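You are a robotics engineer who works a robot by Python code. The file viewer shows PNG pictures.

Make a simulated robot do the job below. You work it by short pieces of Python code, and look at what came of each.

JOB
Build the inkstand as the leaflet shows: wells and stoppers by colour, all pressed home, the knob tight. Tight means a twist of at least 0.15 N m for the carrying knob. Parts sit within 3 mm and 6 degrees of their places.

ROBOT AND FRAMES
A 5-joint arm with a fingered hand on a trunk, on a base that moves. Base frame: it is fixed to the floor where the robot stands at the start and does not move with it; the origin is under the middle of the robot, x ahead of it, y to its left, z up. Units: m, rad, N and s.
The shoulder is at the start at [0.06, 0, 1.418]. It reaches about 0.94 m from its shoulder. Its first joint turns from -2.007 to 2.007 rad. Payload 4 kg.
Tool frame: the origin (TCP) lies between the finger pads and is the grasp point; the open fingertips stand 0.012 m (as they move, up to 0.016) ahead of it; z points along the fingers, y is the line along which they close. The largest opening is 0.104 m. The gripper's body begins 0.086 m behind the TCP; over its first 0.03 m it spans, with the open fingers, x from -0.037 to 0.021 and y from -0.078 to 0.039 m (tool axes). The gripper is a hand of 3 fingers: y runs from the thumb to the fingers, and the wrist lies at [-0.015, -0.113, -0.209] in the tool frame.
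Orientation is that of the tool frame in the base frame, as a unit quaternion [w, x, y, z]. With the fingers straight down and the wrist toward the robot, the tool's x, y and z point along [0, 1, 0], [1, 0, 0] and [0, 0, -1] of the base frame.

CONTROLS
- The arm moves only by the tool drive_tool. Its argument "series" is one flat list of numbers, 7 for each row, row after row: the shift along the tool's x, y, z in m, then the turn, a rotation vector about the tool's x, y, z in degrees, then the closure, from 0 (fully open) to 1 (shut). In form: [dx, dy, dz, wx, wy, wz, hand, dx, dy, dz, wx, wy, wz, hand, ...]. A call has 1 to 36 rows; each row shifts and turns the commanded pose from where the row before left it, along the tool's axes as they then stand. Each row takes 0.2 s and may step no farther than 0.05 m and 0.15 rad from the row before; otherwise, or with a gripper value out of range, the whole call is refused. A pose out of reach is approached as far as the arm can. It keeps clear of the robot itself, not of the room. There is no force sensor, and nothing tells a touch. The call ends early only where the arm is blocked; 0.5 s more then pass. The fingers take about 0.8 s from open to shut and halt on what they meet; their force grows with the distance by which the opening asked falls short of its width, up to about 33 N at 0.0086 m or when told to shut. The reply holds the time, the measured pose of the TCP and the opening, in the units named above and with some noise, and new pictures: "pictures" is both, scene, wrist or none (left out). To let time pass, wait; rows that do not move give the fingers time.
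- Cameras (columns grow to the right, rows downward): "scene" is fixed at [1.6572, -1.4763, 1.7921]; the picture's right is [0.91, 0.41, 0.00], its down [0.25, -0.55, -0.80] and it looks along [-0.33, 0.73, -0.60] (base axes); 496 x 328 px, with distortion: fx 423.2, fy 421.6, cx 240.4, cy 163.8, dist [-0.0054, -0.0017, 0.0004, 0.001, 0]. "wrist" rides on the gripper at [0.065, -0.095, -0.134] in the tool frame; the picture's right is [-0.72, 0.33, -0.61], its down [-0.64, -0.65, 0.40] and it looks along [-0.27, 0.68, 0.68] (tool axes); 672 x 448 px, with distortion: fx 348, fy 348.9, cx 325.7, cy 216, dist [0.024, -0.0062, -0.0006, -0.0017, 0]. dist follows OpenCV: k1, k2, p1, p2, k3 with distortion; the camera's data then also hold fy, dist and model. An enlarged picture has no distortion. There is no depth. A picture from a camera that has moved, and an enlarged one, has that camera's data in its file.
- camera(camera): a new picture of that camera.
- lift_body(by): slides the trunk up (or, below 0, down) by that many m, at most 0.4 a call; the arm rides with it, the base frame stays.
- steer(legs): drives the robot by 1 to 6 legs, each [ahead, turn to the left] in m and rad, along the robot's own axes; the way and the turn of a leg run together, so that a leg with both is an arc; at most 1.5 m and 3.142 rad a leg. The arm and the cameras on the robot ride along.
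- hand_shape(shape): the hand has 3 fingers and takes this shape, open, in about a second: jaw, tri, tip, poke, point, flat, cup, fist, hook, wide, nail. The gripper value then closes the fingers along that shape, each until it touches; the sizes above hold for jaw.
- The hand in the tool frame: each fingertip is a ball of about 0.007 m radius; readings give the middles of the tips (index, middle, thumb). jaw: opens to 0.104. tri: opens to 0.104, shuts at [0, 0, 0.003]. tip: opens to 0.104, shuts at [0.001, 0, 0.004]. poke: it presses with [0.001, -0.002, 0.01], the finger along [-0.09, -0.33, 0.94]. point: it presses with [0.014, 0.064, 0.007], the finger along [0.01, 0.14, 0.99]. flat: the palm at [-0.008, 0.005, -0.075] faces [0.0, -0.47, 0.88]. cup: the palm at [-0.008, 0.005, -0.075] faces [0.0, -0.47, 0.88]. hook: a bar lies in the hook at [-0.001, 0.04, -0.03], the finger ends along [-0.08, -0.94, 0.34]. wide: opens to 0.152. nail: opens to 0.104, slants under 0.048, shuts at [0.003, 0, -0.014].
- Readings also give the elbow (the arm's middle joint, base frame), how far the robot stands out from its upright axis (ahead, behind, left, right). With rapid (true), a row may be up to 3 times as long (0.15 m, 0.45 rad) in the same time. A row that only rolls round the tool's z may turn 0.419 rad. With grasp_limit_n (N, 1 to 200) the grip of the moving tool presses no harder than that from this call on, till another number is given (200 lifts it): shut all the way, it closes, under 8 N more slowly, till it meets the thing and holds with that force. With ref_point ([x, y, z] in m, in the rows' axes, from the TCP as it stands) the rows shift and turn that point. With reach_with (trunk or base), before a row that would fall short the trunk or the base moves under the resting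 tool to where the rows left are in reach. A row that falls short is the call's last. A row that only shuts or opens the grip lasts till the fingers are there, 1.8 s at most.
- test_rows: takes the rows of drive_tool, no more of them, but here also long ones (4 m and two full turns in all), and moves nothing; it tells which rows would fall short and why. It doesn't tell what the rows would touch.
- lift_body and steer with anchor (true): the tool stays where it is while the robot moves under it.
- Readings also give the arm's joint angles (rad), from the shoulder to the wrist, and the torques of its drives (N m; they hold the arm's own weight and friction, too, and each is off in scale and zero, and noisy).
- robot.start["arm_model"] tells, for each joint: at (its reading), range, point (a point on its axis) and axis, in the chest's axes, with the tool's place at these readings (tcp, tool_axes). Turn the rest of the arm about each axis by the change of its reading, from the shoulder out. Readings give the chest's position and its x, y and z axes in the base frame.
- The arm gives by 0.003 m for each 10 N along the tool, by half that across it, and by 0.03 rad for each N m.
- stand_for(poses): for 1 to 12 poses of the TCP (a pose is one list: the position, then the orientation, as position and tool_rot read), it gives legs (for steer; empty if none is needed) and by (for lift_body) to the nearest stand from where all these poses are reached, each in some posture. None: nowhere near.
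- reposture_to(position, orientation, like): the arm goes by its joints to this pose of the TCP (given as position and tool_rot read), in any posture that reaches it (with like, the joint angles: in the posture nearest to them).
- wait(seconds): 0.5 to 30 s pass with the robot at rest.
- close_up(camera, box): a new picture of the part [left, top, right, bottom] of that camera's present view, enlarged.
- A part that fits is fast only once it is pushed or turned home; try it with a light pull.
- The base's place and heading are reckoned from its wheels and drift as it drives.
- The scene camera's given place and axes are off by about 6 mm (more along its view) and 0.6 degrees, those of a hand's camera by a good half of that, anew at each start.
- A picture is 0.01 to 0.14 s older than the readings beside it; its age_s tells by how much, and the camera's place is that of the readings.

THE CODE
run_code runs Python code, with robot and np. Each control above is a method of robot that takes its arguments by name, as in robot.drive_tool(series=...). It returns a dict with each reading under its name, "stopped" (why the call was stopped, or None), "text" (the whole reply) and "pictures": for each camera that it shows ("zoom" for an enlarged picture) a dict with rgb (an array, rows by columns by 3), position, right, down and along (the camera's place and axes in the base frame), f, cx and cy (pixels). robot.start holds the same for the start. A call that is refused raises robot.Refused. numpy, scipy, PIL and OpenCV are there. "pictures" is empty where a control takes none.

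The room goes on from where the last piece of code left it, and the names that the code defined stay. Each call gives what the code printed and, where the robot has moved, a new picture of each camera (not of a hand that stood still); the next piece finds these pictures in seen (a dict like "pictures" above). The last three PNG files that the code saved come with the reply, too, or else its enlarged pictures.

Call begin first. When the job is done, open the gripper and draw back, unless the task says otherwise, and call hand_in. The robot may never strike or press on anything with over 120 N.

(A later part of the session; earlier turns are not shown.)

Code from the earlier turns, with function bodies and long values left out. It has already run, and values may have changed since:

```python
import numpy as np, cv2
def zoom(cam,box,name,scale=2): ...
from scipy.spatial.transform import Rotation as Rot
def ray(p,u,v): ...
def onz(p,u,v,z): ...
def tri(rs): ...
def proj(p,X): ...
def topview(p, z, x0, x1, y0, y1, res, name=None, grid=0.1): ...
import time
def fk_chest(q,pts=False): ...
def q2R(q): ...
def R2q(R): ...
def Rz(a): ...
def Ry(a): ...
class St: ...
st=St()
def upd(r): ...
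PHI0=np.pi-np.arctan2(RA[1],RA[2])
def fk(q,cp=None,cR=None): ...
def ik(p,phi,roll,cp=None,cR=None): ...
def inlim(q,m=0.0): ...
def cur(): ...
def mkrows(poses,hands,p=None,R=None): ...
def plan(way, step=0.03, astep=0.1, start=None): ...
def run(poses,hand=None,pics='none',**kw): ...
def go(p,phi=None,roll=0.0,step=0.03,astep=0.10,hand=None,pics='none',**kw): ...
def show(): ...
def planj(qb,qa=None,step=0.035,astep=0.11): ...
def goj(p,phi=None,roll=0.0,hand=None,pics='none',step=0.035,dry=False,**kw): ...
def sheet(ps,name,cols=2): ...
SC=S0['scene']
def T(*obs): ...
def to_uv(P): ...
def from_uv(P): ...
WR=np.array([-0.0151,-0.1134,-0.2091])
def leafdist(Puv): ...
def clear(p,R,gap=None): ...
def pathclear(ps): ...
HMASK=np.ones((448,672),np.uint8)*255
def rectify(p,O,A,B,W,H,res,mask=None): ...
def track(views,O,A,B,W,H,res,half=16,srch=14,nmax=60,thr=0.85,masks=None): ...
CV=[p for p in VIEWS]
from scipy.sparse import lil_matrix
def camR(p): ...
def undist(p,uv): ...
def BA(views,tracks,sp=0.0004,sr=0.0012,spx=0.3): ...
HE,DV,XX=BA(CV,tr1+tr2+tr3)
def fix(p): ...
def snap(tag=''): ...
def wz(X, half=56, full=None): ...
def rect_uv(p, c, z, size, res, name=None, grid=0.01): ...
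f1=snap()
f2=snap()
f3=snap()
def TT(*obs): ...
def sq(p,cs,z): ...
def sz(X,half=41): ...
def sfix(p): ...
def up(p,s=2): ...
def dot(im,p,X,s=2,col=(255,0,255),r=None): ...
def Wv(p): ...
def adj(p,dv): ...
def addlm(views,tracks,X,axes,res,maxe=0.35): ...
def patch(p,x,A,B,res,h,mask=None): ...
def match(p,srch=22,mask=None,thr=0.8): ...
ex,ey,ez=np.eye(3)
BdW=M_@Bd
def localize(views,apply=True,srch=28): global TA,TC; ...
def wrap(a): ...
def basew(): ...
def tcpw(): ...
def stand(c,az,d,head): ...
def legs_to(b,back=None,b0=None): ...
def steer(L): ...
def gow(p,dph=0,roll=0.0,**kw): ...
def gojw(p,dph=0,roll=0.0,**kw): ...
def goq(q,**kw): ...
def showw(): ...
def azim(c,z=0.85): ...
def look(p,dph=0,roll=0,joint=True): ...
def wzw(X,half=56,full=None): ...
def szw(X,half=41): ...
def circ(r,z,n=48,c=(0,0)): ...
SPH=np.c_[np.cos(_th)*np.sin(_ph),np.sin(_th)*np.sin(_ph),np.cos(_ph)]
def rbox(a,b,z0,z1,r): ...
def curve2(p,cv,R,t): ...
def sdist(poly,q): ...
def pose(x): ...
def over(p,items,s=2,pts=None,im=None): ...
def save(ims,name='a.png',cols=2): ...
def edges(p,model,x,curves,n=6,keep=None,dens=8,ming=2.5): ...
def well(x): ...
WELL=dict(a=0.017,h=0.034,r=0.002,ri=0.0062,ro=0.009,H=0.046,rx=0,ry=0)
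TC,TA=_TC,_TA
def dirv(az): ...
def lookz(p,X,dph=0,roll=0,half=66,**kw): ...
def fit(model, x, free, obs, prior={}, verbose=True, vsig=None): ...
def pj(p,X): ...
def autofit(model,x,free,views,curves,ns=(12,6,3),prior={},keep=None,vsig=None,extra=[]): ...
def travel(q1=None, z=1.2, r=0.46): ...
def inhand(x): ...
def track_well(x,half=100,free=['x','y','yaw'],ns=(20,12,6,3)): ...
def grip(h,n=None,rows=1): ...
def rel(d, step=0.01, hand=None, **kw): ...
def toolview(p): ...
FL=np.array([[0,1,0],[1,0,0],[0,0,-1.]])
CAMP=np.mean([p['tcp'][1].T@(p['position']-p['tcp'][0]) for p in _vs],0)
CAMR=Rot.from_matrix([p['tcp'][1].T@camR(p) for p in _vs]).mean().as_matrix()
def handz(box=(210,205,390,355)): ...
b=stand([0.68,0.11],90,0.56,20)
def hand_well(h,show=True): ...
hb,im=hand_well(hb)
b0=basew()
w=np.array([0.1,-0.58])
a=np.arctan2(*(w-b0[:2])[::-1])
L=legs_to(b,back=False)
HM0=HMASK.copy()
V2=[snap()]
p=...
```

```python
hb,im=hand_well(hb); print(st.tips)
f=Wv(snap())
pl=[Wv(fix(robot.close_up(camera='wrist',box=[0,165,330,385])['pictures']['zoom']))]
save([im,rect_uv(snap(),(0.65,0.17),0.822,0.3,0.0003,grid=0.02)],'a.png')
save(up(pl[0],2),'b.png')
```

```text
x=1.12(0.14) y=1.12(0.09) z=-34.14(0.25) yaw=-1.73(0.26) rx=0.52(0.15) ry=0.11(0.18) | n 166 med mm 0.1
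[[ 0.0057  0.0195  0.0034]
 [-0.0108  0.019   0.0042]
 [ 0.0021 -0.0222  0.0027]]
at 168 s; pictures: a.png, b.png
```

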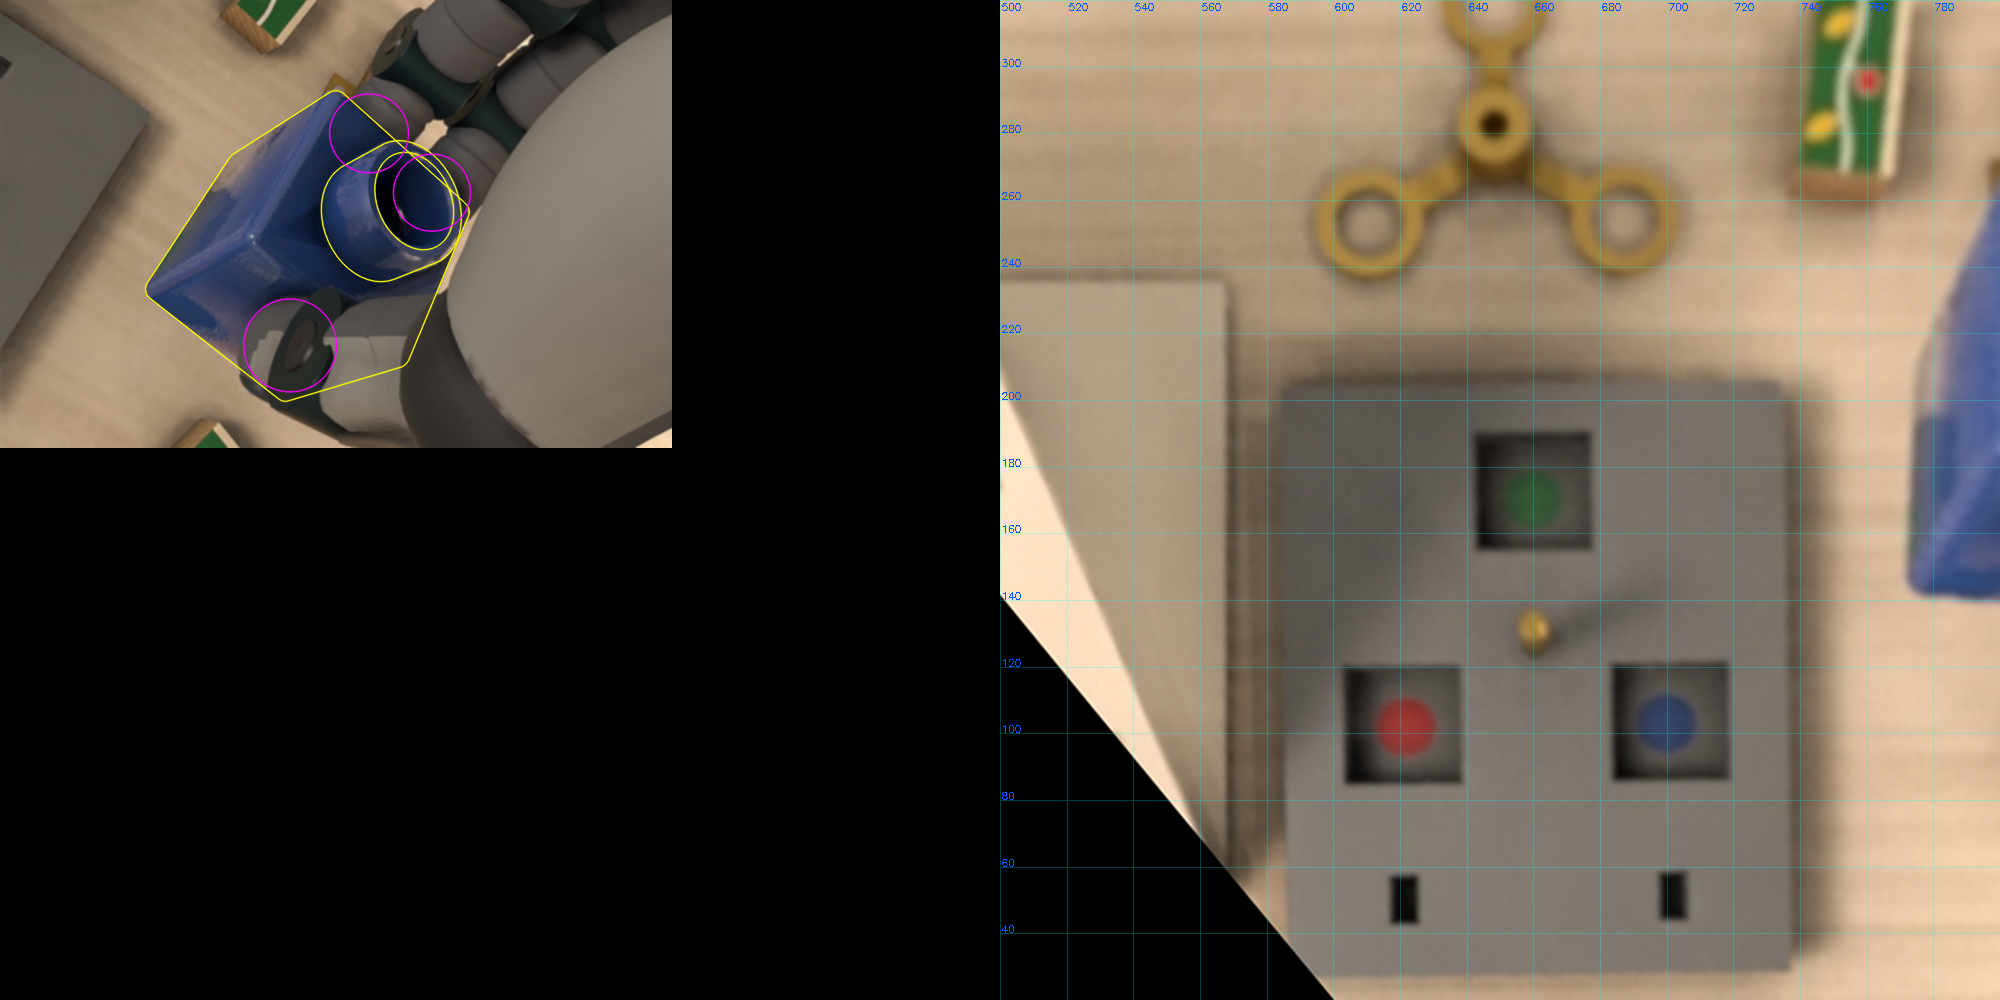

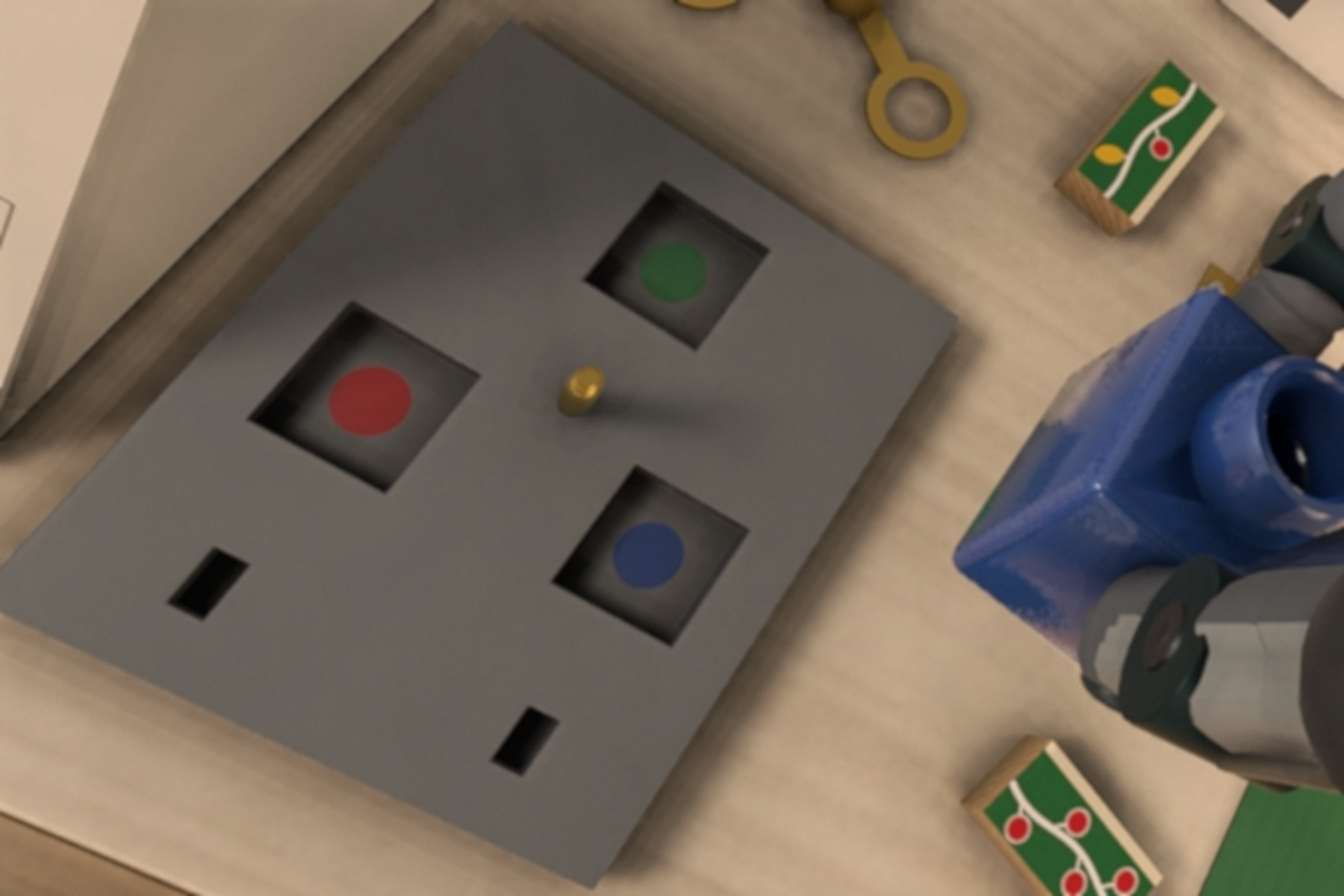

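```python
from scipy.optimize._numdiff import approx_derivative,group_columns
def BA2(views,grp,tracks,sp=0.0005,sr=0.0013,spx=0.2,hes=(0.002,0.003),scene=None):
    # grp: group id per view (0 fixed; >0 free planar offset; -1 scene camera, free 6 dof)
    nv=len(views);nt=len(tracks);grp=np.array(grp);ng=grp.max()+1
    vi=np.array([i for _,o in tracks for i,_ in o]);ti=np.array([k for k,(_,o) in enumerate(tracks) for _ in o])
    xy=np.array([undist(views[i],uv)[0] for _,o in tracks for i,uv in o])
    Rs=np.array([camR(p) for p in views]);Ps=np.array([p['position'] for p in views]); wr=(grp>=0)
    wt=np.where(wr,348,900.)[vi][:,None]/spx; a=12+3*ng; b=a+6*nv
    def f(x):
        he=np.where(wr[:,None],x[:6],x[6:12]);G=x[12:a].reshape(ng,3).copy();G[0]=0;dv=x[a:b].reshape(nv,6)*wr[:,None];X=x[b:].reshape(nt,3)
        R=Rs@Rot.from_rotvec(he[:,3:]).as_matrix()@Rot.from_rotvec(dv[:,3:]).as_matrix();P=Ps+np.einsum('nij,nj->ni',Rs,he[:,:3])+dv[:,:3]
        g=G[np.maximum(grp,0)];Rg=Rot.from_rotvec(np.c_[np.zeros((nv,2)),g[:,2]]).as_matrix();R=Rg@R;P=np.einsum('nij,nj->ni',Rg,P)+np.c_[g[:,:2],np.zeros(nv)]
        f.R,f.P=R,P
        C=np.einsum('nji,nj->ni',R[vi],X[ti]-P[vi]); e=(C[:,:2]/C[:,2:]-xy)*wt
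        e=e/(1+(e**2).sum(1,keepdims=True)/4)**0.4
        return np.r_[e.ravel(),x[:b]/np.r_[[hes[0]]*3,[hes[1]]*3,[0.012]*3,[0.015]*3,[0.05]*(3*ng),([sp]*3+[sr]*3)*nv]]
    x=np.r_[np.zeros(b),np.array([t[0] for t in tracks]).ravel()];lam=1e-3;no=len(vi)
    Sp=lil_matrix((2*no+b,len(x)))
    for k in range(no):
        g=max(grp[vi[k]],0); Sp[2*k:2*k+2,:12]=1;Sp[2*k:2*k+2,12+3*g:15+3*g]=1;Sp[2*k:2*k+2,a+6*vi[k]:a+6*vi[k]+6]=1;Sp[2*k:2*k+2,b+3*ti[k]:b+3+3*ti[k]]=1
    for k in range(b): Sp[2*no+k,k]=1
    Sp=Sp.tocsr();gc=group_columns(Sp);r=f(x)
    for it in range(120):
        J=approx_derivative(f,x,method='2-point',abs_step=1e-8,sparsity=(Sp,gc));Hh=(J.T@J).toarray();gr=J.T@r
        while True:
            dx=-np.linalg.solve(Hh+lam*np.diag(np.diag(Hh))+1e-3*np.eye(len(x)),gr);rn=f(x+dx)
            if rn@rn<r@r or lam>1e5: break
            lam*=10
        done=r@r-rn@rn<2e-5*(r@r) and lam<1e-7; x=x+dx;r=rn;lam=max(lam/10,1e-11)
        if done: break
    sd=np.sqrt(np.diag(np.linalg.inv(Hh+1e-3*np.eye(len(x))))); f(x)
    print('it',it,'med px',np.median(np.abs(r[:2*no]))*spx,'\nhe',x[:6]*1e3,sd[:6]*1e3,'\nscene',x[6:12]*1e3,sd[6:12]*1e3,'\ngroups',x[12:a]*1e3,'dv rms',x[a:b].reshape(nv,6)[wr].std(0)*1e3)
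    out=[]
    for p,R,P in zip(views,f.R,f.P):
        p=dict(p);p['position']=P;p['right'],p['down'],p['along']=R.T;out.append(p)
    return x[:a],out,x[b:].reshape(nt,3)
TC0=np.array([0.4186,-0.0885]); TA0=np.arctan2(-0.622,0.783)
def W0(p):
    global TC,TA
    a,b=TC,TA;TC,TA=TC0,TA0;p=Wv(p);TC,TA=a,b;return p
A1=[W0(fix(p)) for p in CV]+[W0(f1),W0(f2),W0(f3)]; A2=[Wv(p) for p in V2]
travel(q1=-0.3)
SZ=[W0(dict(robot.close_up(camera='scene',box=bx)['pictures']['zoom'])) for bx in ([120,50,290,165],[225,60,395,180],[280,110,430,275],[170,135,320,245])]
AV=A1+A2+SZ; grp=[0]*len(A1)+[1]*len(A2)+[-1]*len(SZ); masks=[HM0]*len(A1)+[HMASK]*len(A2)+[None]*len(SZ)
planes=[(np.array([0.13,0.21,1.078]),ex,BdW,560,430,0.0008),(np.array([0.39,0.522,1.078]),ex,BdW,560,430,0.0008),(np.array([0.84,0.522,1.078]),ex,BdW,560,430,0.0008),(np.array([-0.02,0.62,0.82]),ex,-ey,420,520,0.0012),(np.array([0.55,0.40,0.82]),ex,-ey,900,520,0.0008)]
TR=[track(AV,*pl_,masks=masks,srch=26,nmax=40) for pl_ in planes]; print([len(t) for t in TR],[sum(grp[i]==-1 for _,o in t for i,_ in o) for t in TR])
t0=time.time(); xa,AV2,XA=BA2(AV,grp,sum(TR,[])); print(time.time()-t0)
```

```text
[152, 157, 189, 163, 273] [65, 379, 264, 38, 252]
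it 119 med px 0.05510546619462786 
he [-0.1067 -0.0849  0.8529 -0.0773  0.0644  0.4346] [0.2648 0.183  0.5415 0.4108 0.3266 0.5724] 
scene [  1.7021   1.4246   1.9437  -3.66   -10.0166  -1.2242] [1.2457 0.881  1.296  0.351  0.6081 0.4718] 
groups [ 0.      0.      0.      0.2218  2.5659 -9.2877] dv rms [0.4988 0.5537 0.4823 0.9019 0.9565 0.9954]
304.4232897758484
at 172 s; pictures: scene, wrist, 245_zoom.png, 246_zoom.png, 247_zoom.png
```

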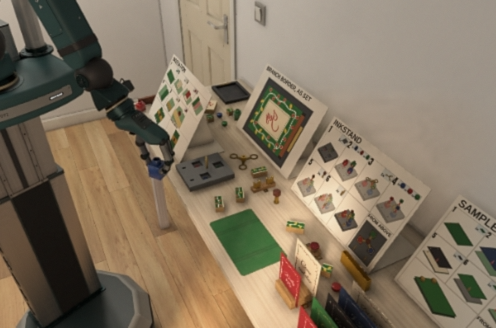

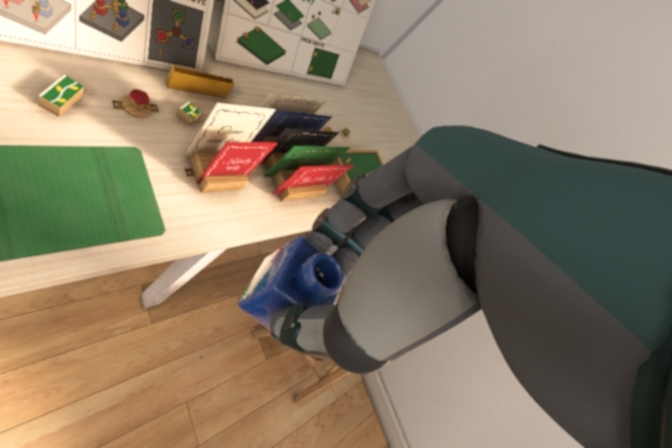

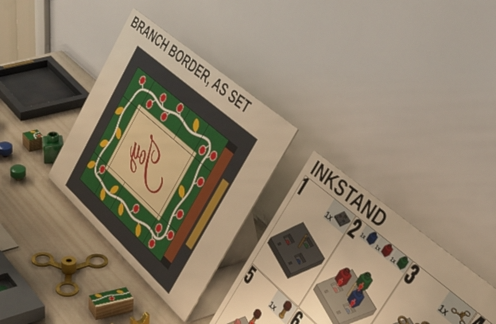

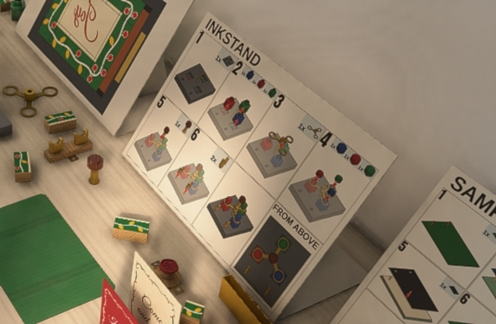

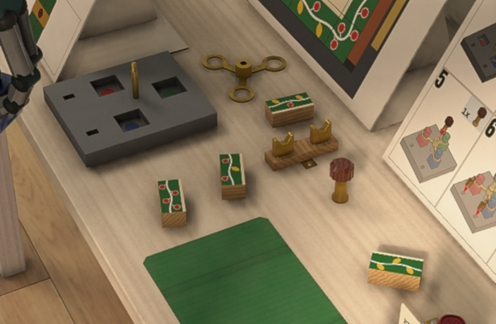

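```python
dHE=xa[:6]; Rh=Rot.from_rotvec(HE[3:]); HE=np.r_[HE[:3]+Rh.apply(dHE[:3]),(Rh*Rot.from_rotvec(dHE[3:])).as_rotvec()]
CAMP=CAMP+CAMR@dHE[:3]; CAMR=CAMR@Rot.from_rotvec(dHE[3:]).as_matrix(); print(CAMP)
SHE=xa[6:12].copy(); g=xa[15:18]
TC=from_uv(-Rz(-g[2])@[g[0],g[1],0])[0,:2]; TA=TA-g[2]
SCW=W0(sfix(SC))
def szw(X,half=41):
    u,v=proj(SCW,X)[0]; hw=half;hh=half*328/496
    u=np.clip(u,hw,496-hw);v=np.clip(v,hh,328-hh)
    p=W0(sfix(robot.close_up(camera='scene',box=[int(u-hw),int(v-hh),int(u+hw),int(v+hh)])['pictures']['zoom'])); p['ns']=0.45; p['sig']=0.25; return p
LM=[];k=0
for pl_,t in zip(planes,TR):
    addlm(AV2,t,XA[k:k+len(t)],(pl_[1],pl_[2]),pl_[5],maxe=0.25); k+=len(t)
localize([snap()],False)
grip(1.0,12); 
PV=[];PF=[]
for p,dph,ro in [([0.72,0.03,1.05],0,0),([0.73,0.13,0.98],10,0),([0.66,0.0,0.95],0,0),([0.76,0.06,0.93],0,-0.3)]:
    PF.append(look(p,dph,ro)); PV.append(Wv(wzw([0.66,0.11,0.822],170))); print(st.gap,st.tips.ravel())
PV.append(szw([0.66,0.12,0.83]))
localize(PF,False)
save([p['rgb'] for p in PV])
```

```text
[ 0.0606 -0.0921 -0.1341]
landmarks 0 -> 144
landmarks 144 -> 290
landmarks 290 -> 450
landmarks 450 -> 479
landmarks 479 -> 578
loc n 38 d [ 0.4 -0.3 -2.3] med 0.28 inl 0.95
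0.0277 [ 0.0062  0.0196  0.0039 -0.0108  0.0195  0.0031  0.0001 -0.0228  0.0029]
0.0279 [ 0.0062  0.0196  0.0039 -0.0108  0.0195  0.0031  0.0007 -0.0233  0.0027]
0.0278 [ 0.0062  0.0196  0.0039 -0.0108  0.0195  0.0031  0.0007 -0.0233  0.0027]
0.0273 [ 0.0062  0.0196  0.0039 -0.0104  0.0193  0.0042  0.     -0.0219  0.0022]
loc n 436 d [-0.1  1.   0.1] med 0.46 inl 0.77
at 183 s; pictures: scene, wrist, a.png
```

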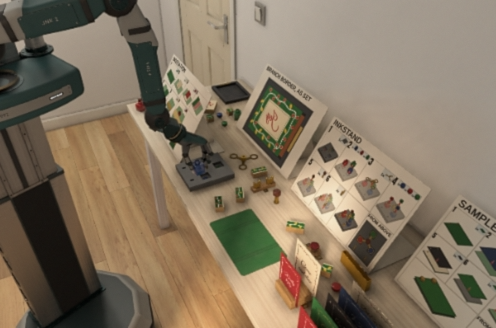

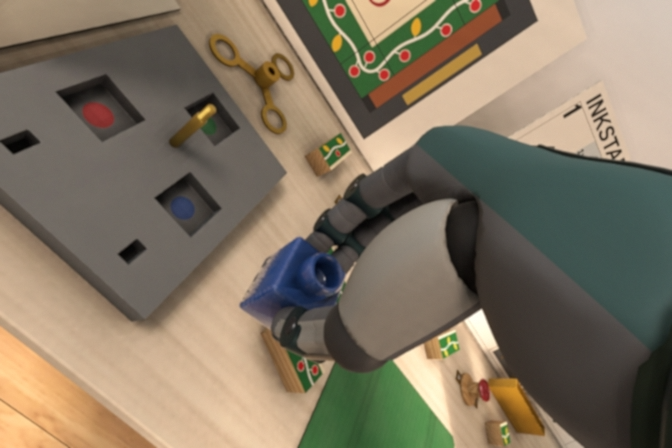

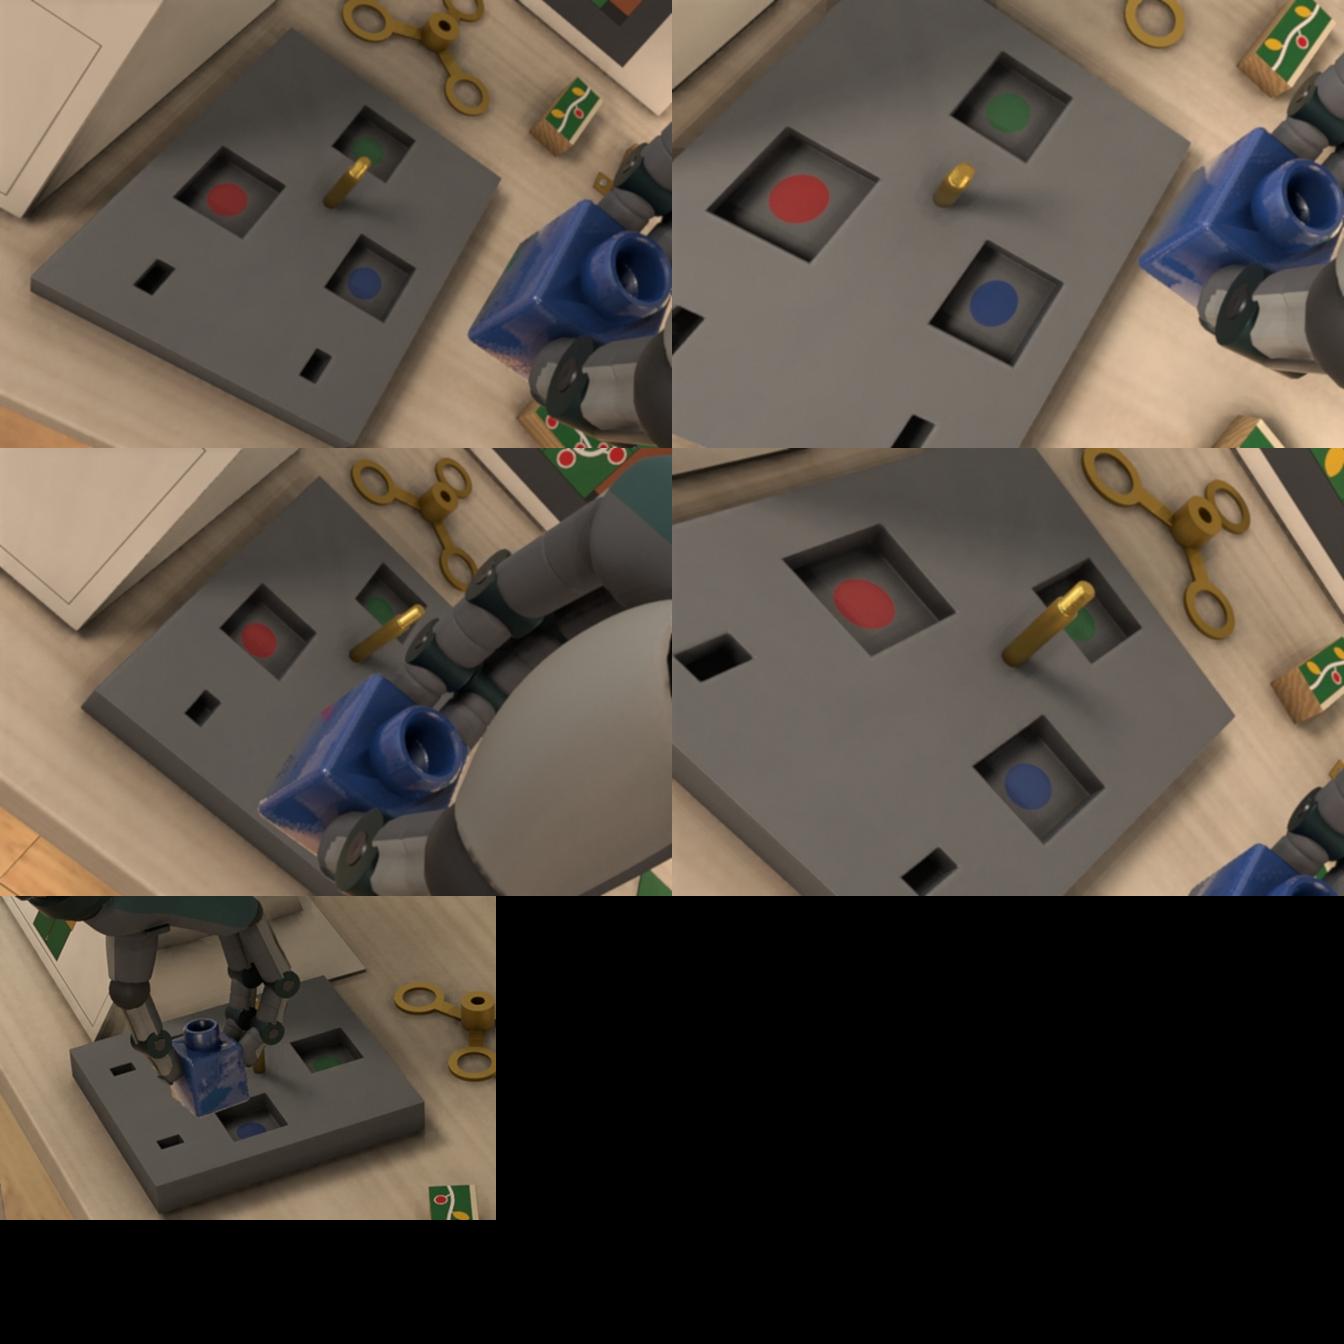

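```python
def rect(cx,cy,a,b,z=0): return np.array([[cx-a,cy-b,z],[cx+a,cy-b,z],[cx+a,cy+b,z],[cx-a,cy+b,z],[cx-a,cy-b,z]],float)
def cyl(r,z0,z1,c=(0,0)): return np.vstack([circ(r,z0,32,c),circ(r,z1,32,c)])
def pock(x): r=x['pr']; return dict(g=(0,r),r=(-r*.8660,-r/2),b=(r*.8660,-r/2))
def plate(x):
    M={}
    for k,c in pock(x).items(): M['p'+k]=('c',rect(*c,x['pa'],x['pa'])); M['d'+k]=('c',circ(x['dr'],-x['pd'],32,c))
    M['sl']=('c',rect(-x['sx'],x['sy'],x['sa'],x['sb'])); M['sr']=('c',rect(x['sx'],x['sy'],x['sa'],x['sb']))
    o=rect(0,(x['by']+x['fy'])/2,x['wx'],(x['by']-x['fy'])/2)
    M['out']=('h',np.vstack([o,o-[0,0,x['th']]]))
    M['post']=('h',cyl(x['r1'],0,x['h1'])); M['thr']=('h',np.vstack([circ(x['r2'],x['h1']),circ(x['r2'],x['h2']-0.0015),circ(x['r2']-0.0012,x['h2'])]))
    return M
for i,(u,v) in enumerate([(364,164),(963,171),(419,611),(1084,588)]): pass
print('post tip',tri([ray(PV[0],364,162),ray(PV[1],963-672,170),ray(PV[2],420,610-448),ray(PV[3],1085-672,587-448)]))
print('corner',tri([ray(PV[0],500,178),ray(PV[1],1190-672,143),ray(PV[3],1235-672,716-448),ray(PV[4],424,1103-896)]))
print('bottom corner',tri([ray(PV[0],31,289),ray(PV[2],81,706-448),ray(PV[4],72,1073-896)]))
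c=[tri([ray(PV[0],*a),ray(PV[1],b[0]-672,b[1]),ray(PV[3],d[0]-672,d[1]-448)])[0] for a,b,d in [((223,146),(790,126),(879,523)),((415,268),(1063,283),(1105,787)),((227,199),(799,198),(863,603))]]; print(c)
PL=dict(x=0.6605,y=0.122,z=0.822,yaw=0.005,rx=0,ry=0,pr=0.045,pa=0.0175,dr=0.009,pd=0.012,sx=0.04,sy=-0.074,sa=0.004,sb=0.007,wx=0.075,by=0.081,fy=-0.0965,th=0.022,r1=0.004,h1=0.045,r2=0.003,h2=0.06)
save([over(p,[(plate,PL)],1) for p in PV[:2]])
```

```text
post tip (array([0.6626, 0.1242, 0.88  ]), [0.0011841309914235349, 0.0008062236118452687, 0.0007849744751480979, 0.00028576533406828036])
corner (array([0.7373, 0.2035, 0.8238]), [0.0019697527238766808, 0.0013164050757406075, 0.0009451270741258148, 0.0013755558210741038])
bottom corner (array([0.588 , 0.0275, 0.804 ]), [0.0014464567433712606, 0.0008520027462275038, 0.0007204584424604415])
[array([0.6062, 0.1189, 0.8264]), array([0.7196, 0.1185, 0.8286]), array([0.6234, 0.1012, 0.8157])]
at 183 s; pictures: a.png
```

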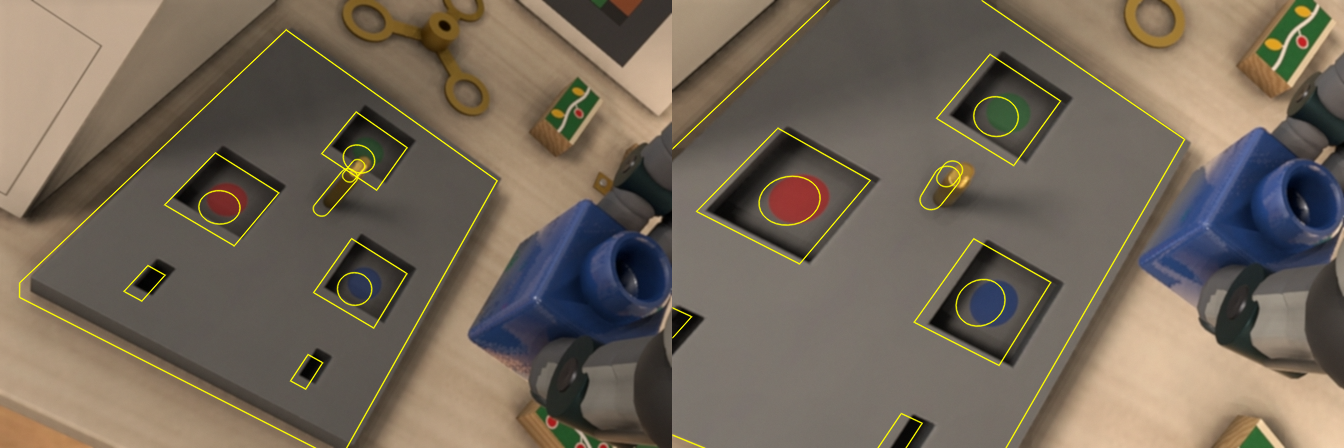

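```python
PL.update(x=0.6625,y=0.1245,z=0.826,wx=0.074,by=0.079,fy=-0.0965,h2=0.054,h1=0.042)
fr=['x','y','z','yaw','pr','pa','dr','pd','sx','sy','sa','sb','wx','by','fy','th']
t0=time.time()
PL,obs=autofit(plate,PL,fr,PV,['pg','pr','pb','dg','dr','db','sl','sr','out'],ns=(10,6,4,3),vsig=0.0007)
PL,obs=autofit(plate,PL,['r1','r2','h1','h2'],PV[:4],['post','thr'],ns=(6,4,3))
print(time.time()-t0)
save([over(p,[(plate,PL)],1) for p in PV[:4]]); save(over(PV[4],[(plate,PL)],2),'b.png')
```

```text
x=663.00(0.34) y=124.85(0.36) z=824.95(0.45) yaw=0.33(0.01) pr=45.99(0.05) pa=17.63(0.02) dr=8.92(0.03) pd=11.43(0.08) sx=40.05(0.05) sy=-74.89(0.09) sa=4.29(0.03) sb=7.24(0.04) wx=74.88(0.08) by=78.13(0.09) fy=-97.79(0.13) th=21.25(0.26) | n 1386 med mm 0.06
  offs [[1.0, -1.4, -0.4], [-0.8, 0.8, -0.3], [0.2, 0.5, 0.4], [-0.0, -0.4, -0.1], [-0.4, 0.4, 0.6]]
r1=3.86(0.04) r2=2.91(0.08) h1=40.95(0.25) h2=55.09(0.26) | n 108 med mm 0.14
16.06685495376587
at 183 s; pictures: a.png, b.png
```

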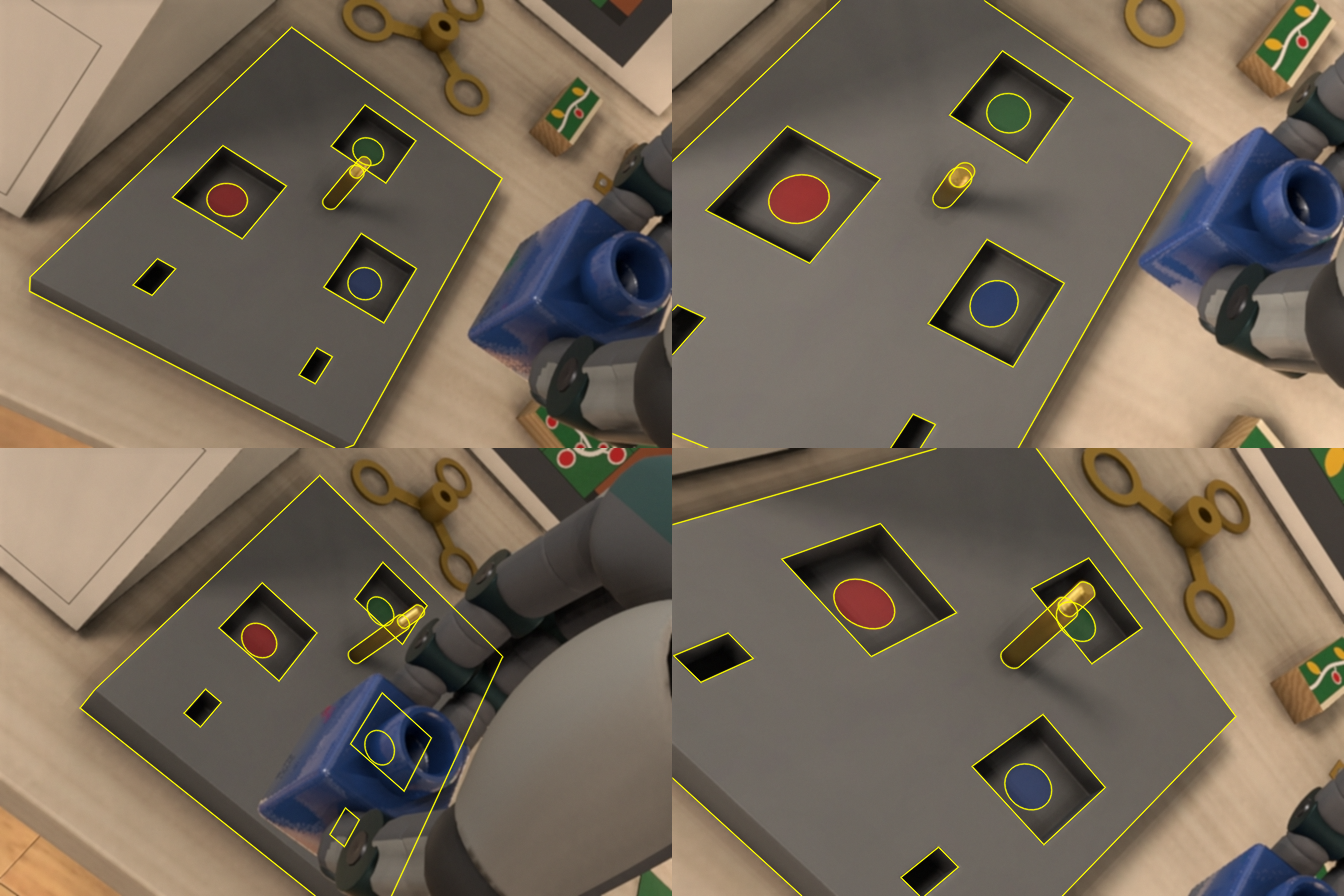

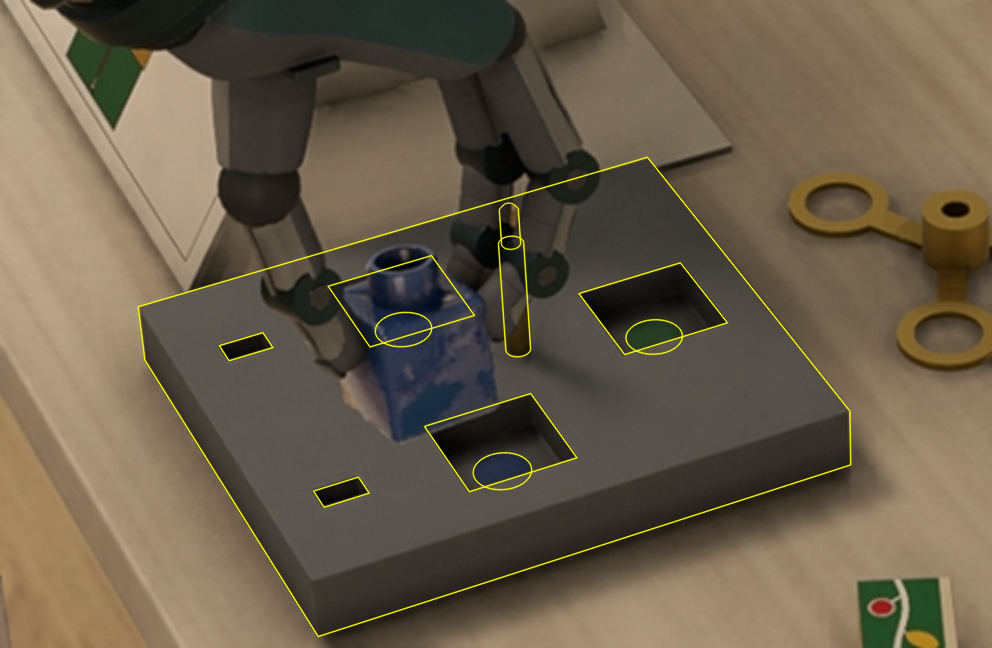

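```python
PL.update(pd=0.012,th=0.022); ZT=0.803
WELL.update(a=0.01675,h=0.0362,H=0.0473,ro=0.00985,ri=0.00765)
def platept(c,z=0): R,t=pose(PL); return R@[c[0],c[1],z]+t
def handcaps():
    # coarse capsules of the fingers and palm (tool frame) for masking
    C=[]
    for t in st.tips[:2]: C+=[(t,t+[0,0.009,-0.018],0.010),(t+[0,0.009,-0.018],np.array([t[0],0.012+0.7*t[1]+0.015,-0.04]),0.012),(np.array([t[0],0.027+0.7*t[1],-0.04]),np.array([t[0],0.022,-0.08]),0.013)]
    t=st.tips[2]; C+=[(t,t+[0,-0.009,-0.015],0.013),(t+[0,-0.009,-0.015],np.array([0,-0.024+0.7*t[1],-0.04]),0.015),(np.array([0,-0.024+0.7*t[1],-0.04]),np.array([0,-0.03,-0.09]),0.019),(np.array([-0.005,0.02,-0.085]),np.array([-0.008,-0.05,-0.11]),0.032),(np.array([-0.008,-0.05,-0.11]),WR,0.04)]
    return C
def occl(p,items=[],hand=True,grow=4):
    m=np.zeros(p['rgb'].shape[:2],np.uint8)
    if hand:
        t,R=p.get('tcp') or tcpw()
        for a,b,r in handcaps():
            P=np.vstack([SPH*r+a,SPH*r+b])@R.T+t
            if ((P-p['position'])@p['along']).min()<0.01: continue
            uv=pj({k:v for k,v in p.items() if k!='off'},P); cv2.fillConvexPoly(m,cv2.convexHull(np.clip(uv,-2e4,2e4).astype(np.int32)),255)
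    for model,x in items:
        R,t=pose(x)
        for cv in model(x).values(): cv2.fillConvexPoly(m,cv2.convexHull(np.clip(pj(p,cv[1]@R.T+t),-2e4,2e4).astype(np.int32)),255)
    return cv2.dilate(m,np.ones((2*grow+1,2*grow+1),np.uint8))
def keepm(p,c,a):
    m=p.get('m'); return m is None or not m[int(a[1]),int(a[0])]
PLACED=[]
def reg(p,items=[],curves=['pg','pr','pb','dg','dr','db','sl','sr','out','post','thr'],ns=(14,8,4,3),hand=True):
    p['m']=occl(p,items+PLACED,hand); p.setdefault('off',np.zeros(3))
    for j,n in enumerate(ns):
        obs=edges(p,plate,PL,curves,max(2,int(round(n*p.get('ns',1)))),lambda c,a:keepm(p,c,a))
        fit(plate,PL,[],obs,{},False,0.002)
    p['m']=occl(p,[],hand,0); print('  reg off',(p['off']*1000).round(1),sum(len(o[2]) for o in obs)); return p
def hand2w(h,tc=None):
    p,R=tcpw() if tc is None else tc; Rh,th=pose(h); Rw=R@FL@Rh; t=p+R@FL@th
    yaw=np.arctan2(Rw[1,0]-Rw[0,1],Rw[0,0]+Rw[1,1]); rv=Rot.from_matrix(Rw@Rz(-yaw)).as_rotvec()
    return dict(h,x=t[0],y=t[1],z=t[2],yaw=yaw,rx=rv[0],ry=rv[1])
def wbox(box):
    p=fix(robot.close_up(camera='wrist',box=list(box))['pictures']['zoom']); p['tcp']=(st.p.copy(),st.R.copy()); return Wv(p)
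hb.update(WELL); hb,im=hand_well(hb)
PB=platept(pock(PL)['b']); print(PB,azim(PB))
gow([PB[0],PB[1]-0.01,0.93]); gow([PB[0],PB[1],0.872]); upd(robot.wait(seconds=0.5)); showw()
hb,im=hand_well(hb); xw=hand2w(hb)
vw=reg(wbox((100,170,400,370)),[(well,xw)]); vsn=reg(szw(PB+[-0.02,0,0.01]),[(well,xw)])
save([over(vw,[(plate,PL),(well,xw)],2),over(vsn,[(plate,PL),(well,xw)],2)],cols=1)
```

```text
x=0.16(0.18) y=0.34(0.10) z=-31.79(0.28) yaw=0.94(0.31) rx=-0.89(0.15) ry=0.25(0.18) | n 159 med mm 0.12
[0.703  0.1021 0.8249] 88.19058899518674
tcp [0.7032 0.1026 0.8712] yaw_y 88.22 z [ 0.  0. -1.] q [-1.178  1.435  1.569 -0.508  0.   ] gap 0.0277 tau [  0.18 -22.27  -3.78  -1.23   0.05] chest z 1.4177
x=-0.08(0.15) y=0.65(0.10) z=-32.03(0.26) yaw=0.12(0.29) rx=-0.76(0.16) ry=0.95(0.17) | n 160 med mm 0.11
  reg off [-0.3  0.6  0.1] 240
  reg off [0.1 0.2 1.1] 119
at 186 s; pictures: scene, wrist, a.png
```

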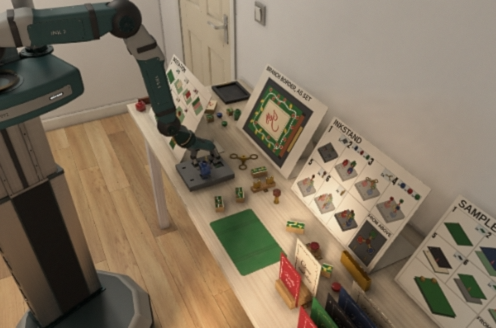

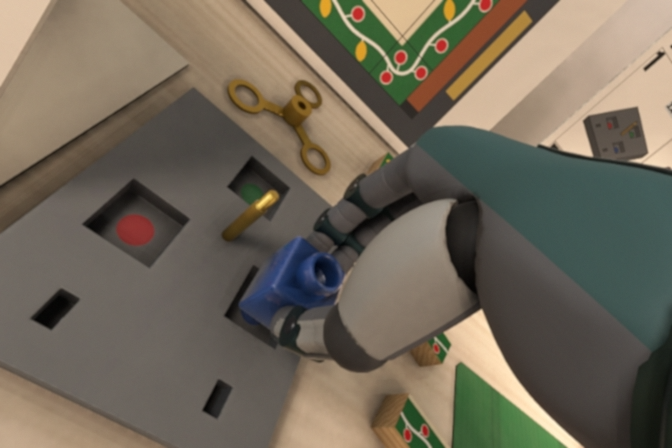

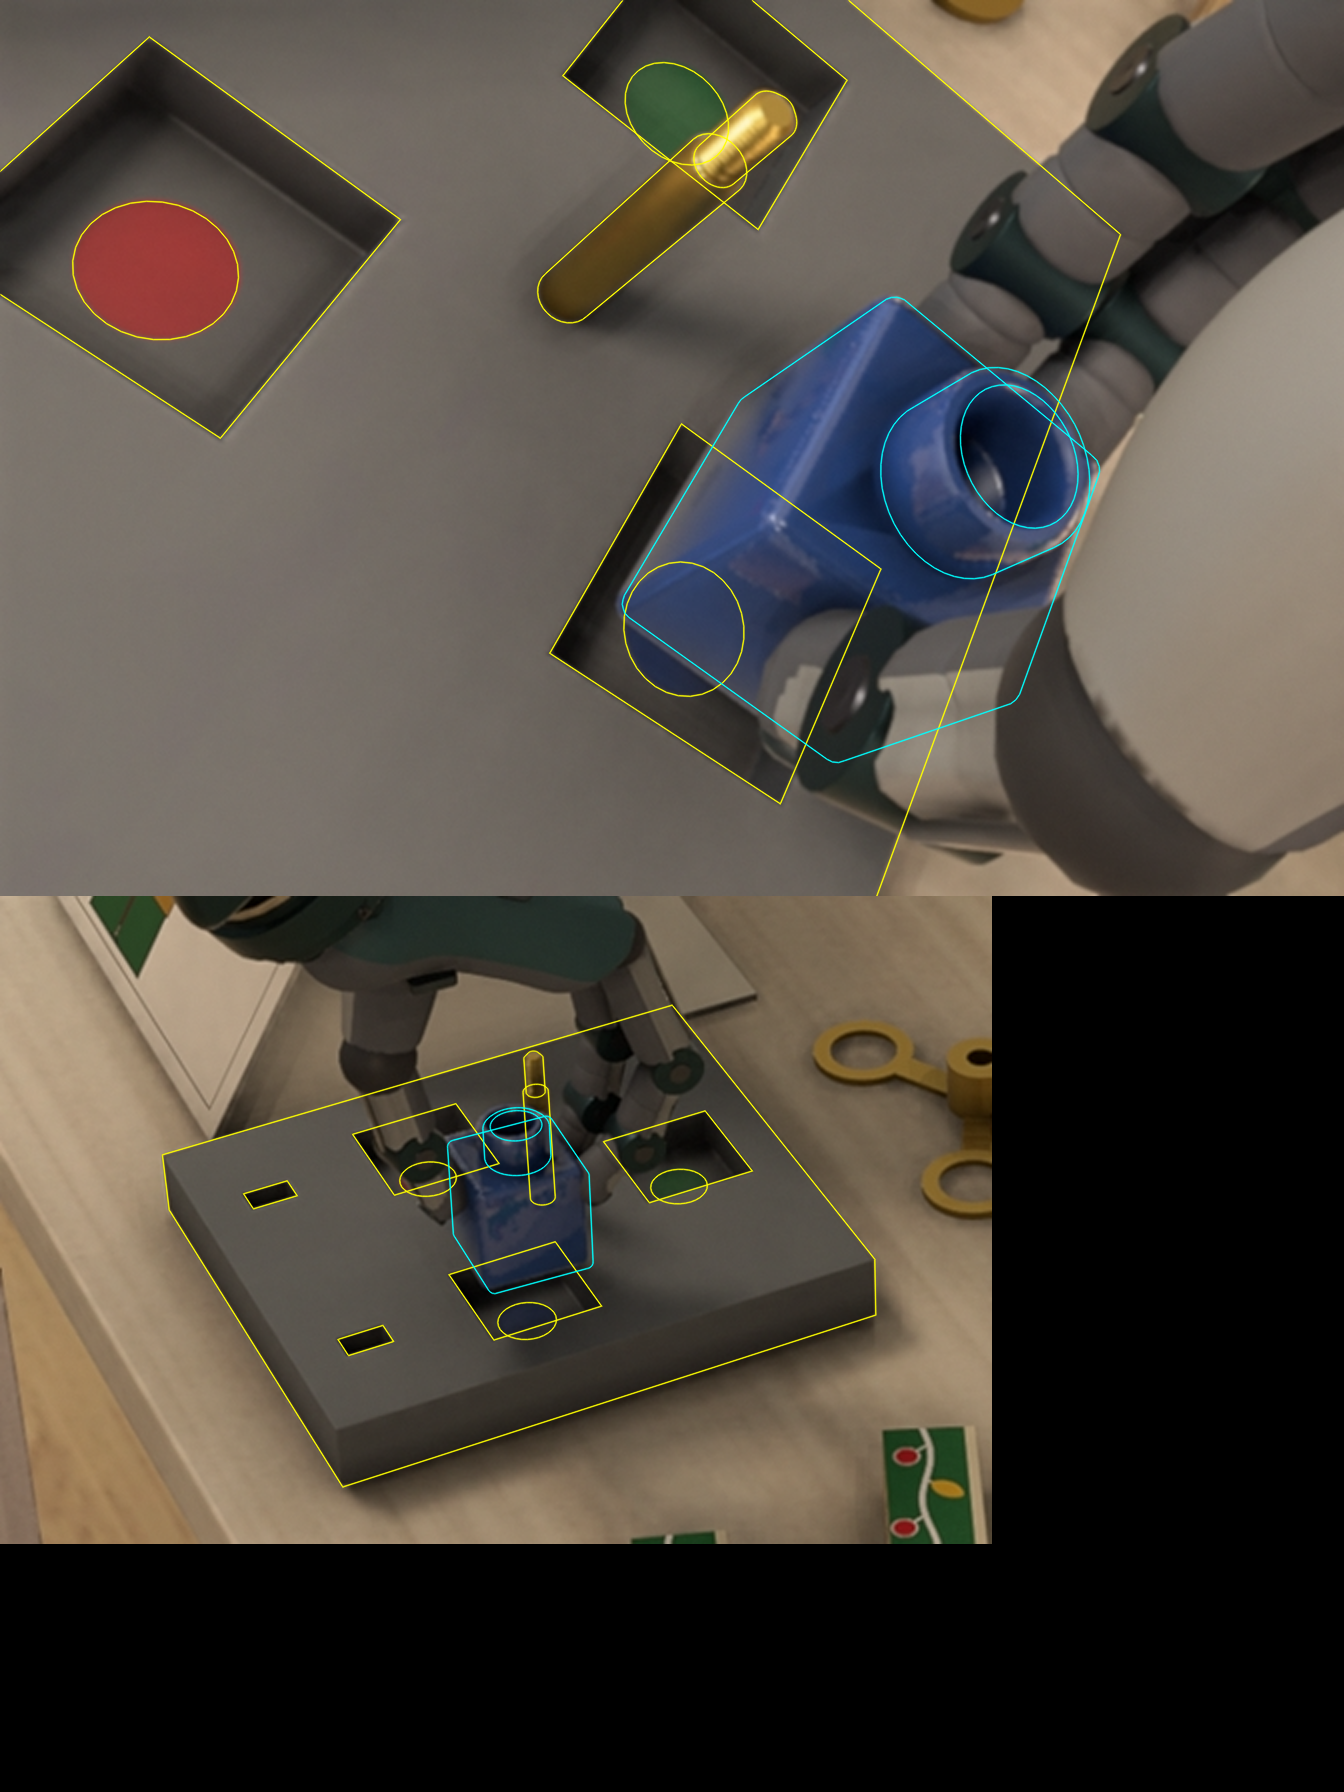

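```python
def wells(x):
    s=x['s']/0.017; return well({**x,**{k:WELL[k]*s for k in('a','h','H','ro','ri')}})
xw['s']=0.017
xs,obs=autofit(wells,xw,['x','y','z','yaw','rx','ry','s'],[vw,vsn],['body','bore','neck'],ns=(10,6,4,3),keep=keepm)
print('rel',(np.array([xs['x'],xs['y'],xs['z']])-PB)*1000)
save([over(vsn,[(wells,xs)],2,np.vstack([o[2] for o in obs if o[0] is vsn]))])
```

```text
x=701.64(0.13) y=101.26(0.16) z=840.40(0.17) yaw=88.03(0.39) rx=-0.75(0.36) ry=-0.95(0.26) s=17.02(0.07) | n 74 med mm 0.06
rel [-1.3202 -0.8254 15.4523]
at 186 s; pictures: a.png
```

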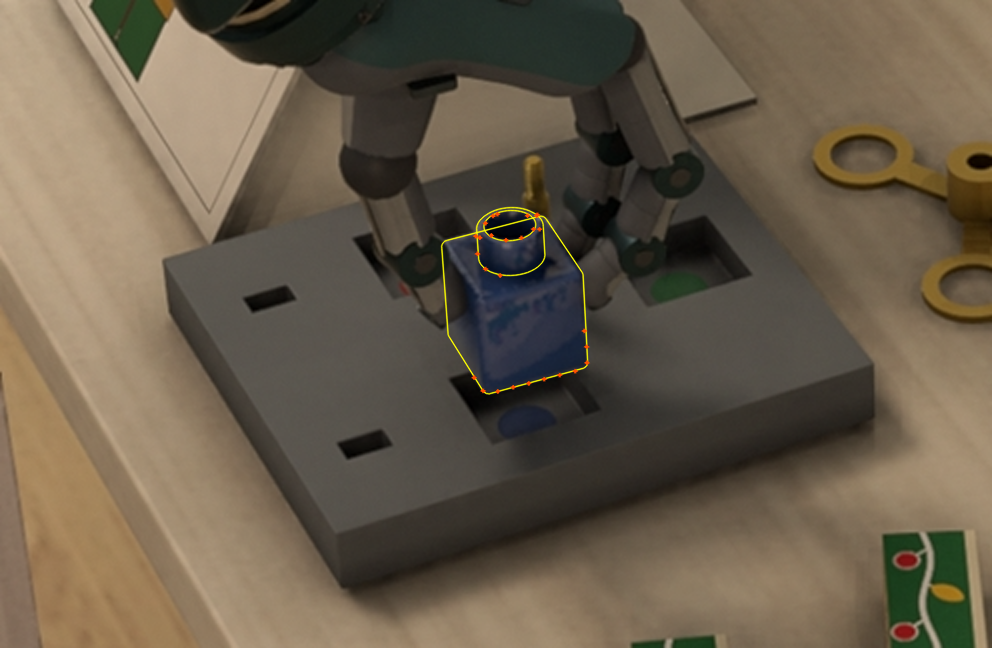

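```python
def az_drive(c,want):
    # straight drive that gives the wanted arm azimuth at c
    a=azim(c); b=basew(); d=np.linalg.norm(np.array(c[:2])-b[:2]-0.06*np.array([np.cos(b[2]),np.sin(b[2])]))
    s=d*np.sin(np.radians(want-a))/np.sin(np.radians(want)-b[2]); print('az',a,'drive',s); return float(s)
def meas_well(P,h,box=(100,170,400,370)):
    h,_=hand_well(h); xw=hand2w(h)
    vw=reg(wbox(box),[(well,xw)]); vsn=reg(szw(P+[-0.02,0,0.01]),[(well,xw)]); vw['m']=None
    o=vw['off']; xw.update(x=xw['x']+o[0],y=xw['y']+o[1],z=xw['z']+o[2])
    xw,obs=autofit(well,xw,['x','y','z','yaw','rx','ry'],[vw,vsn],['body','bore','neck'],ns=(8,5,3),keep=keepm)
    e=np.array([xw['x'],xw['y'],xw['z']])-P; print('REL mm',(e*1000).round(2),'yaw err',round((np.degrees(xw['yaw']-PL['yaw'])+45)%90-45,2))
    save([over(vw,[(plate,PL),(well,xw)],1),over(vsn,[(well,xw)],1)]); return h,xw,e
rel([0,0,0.06],0.02)
steer([[az_drive(PB,90.3),0]]); print(azim(PB))
gow([PB[0],PB[1],0.93]); gow([PB[0],PB[1],0.866],step=0.015); upd(robot.wait(seconds=0.5))
hb,xw,e=meas_well(PB,hb)
```

```text
az 88.18366172580731 drive 0.021251646644391466
base now [ 0.6669 -0.4496] 20.5
90.39714886043735
x=-0.15(0.15) y=0.72(0.09) z=-31.83(0.25) yaw=0.20(0.28) rx=-0.82(0.15) ry=0.90(0.17) | n 161 med mm 0.09
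  reg off [-0.5  1.2  1.7] 238
  reg off [0.1 0.2 1.1] 123
x=701.57(0.09) y=102.20(0.12) z=835.31(0.15) yaw=90.45(0.34) rx=-2.45(0.28) ry=-0.22(0.20) | n 137 med mm 0.16
REL mm [-1.4   0.12 10.36] yaw err 0.12
at 191 s; pictures: scene, wrist, a.png
```

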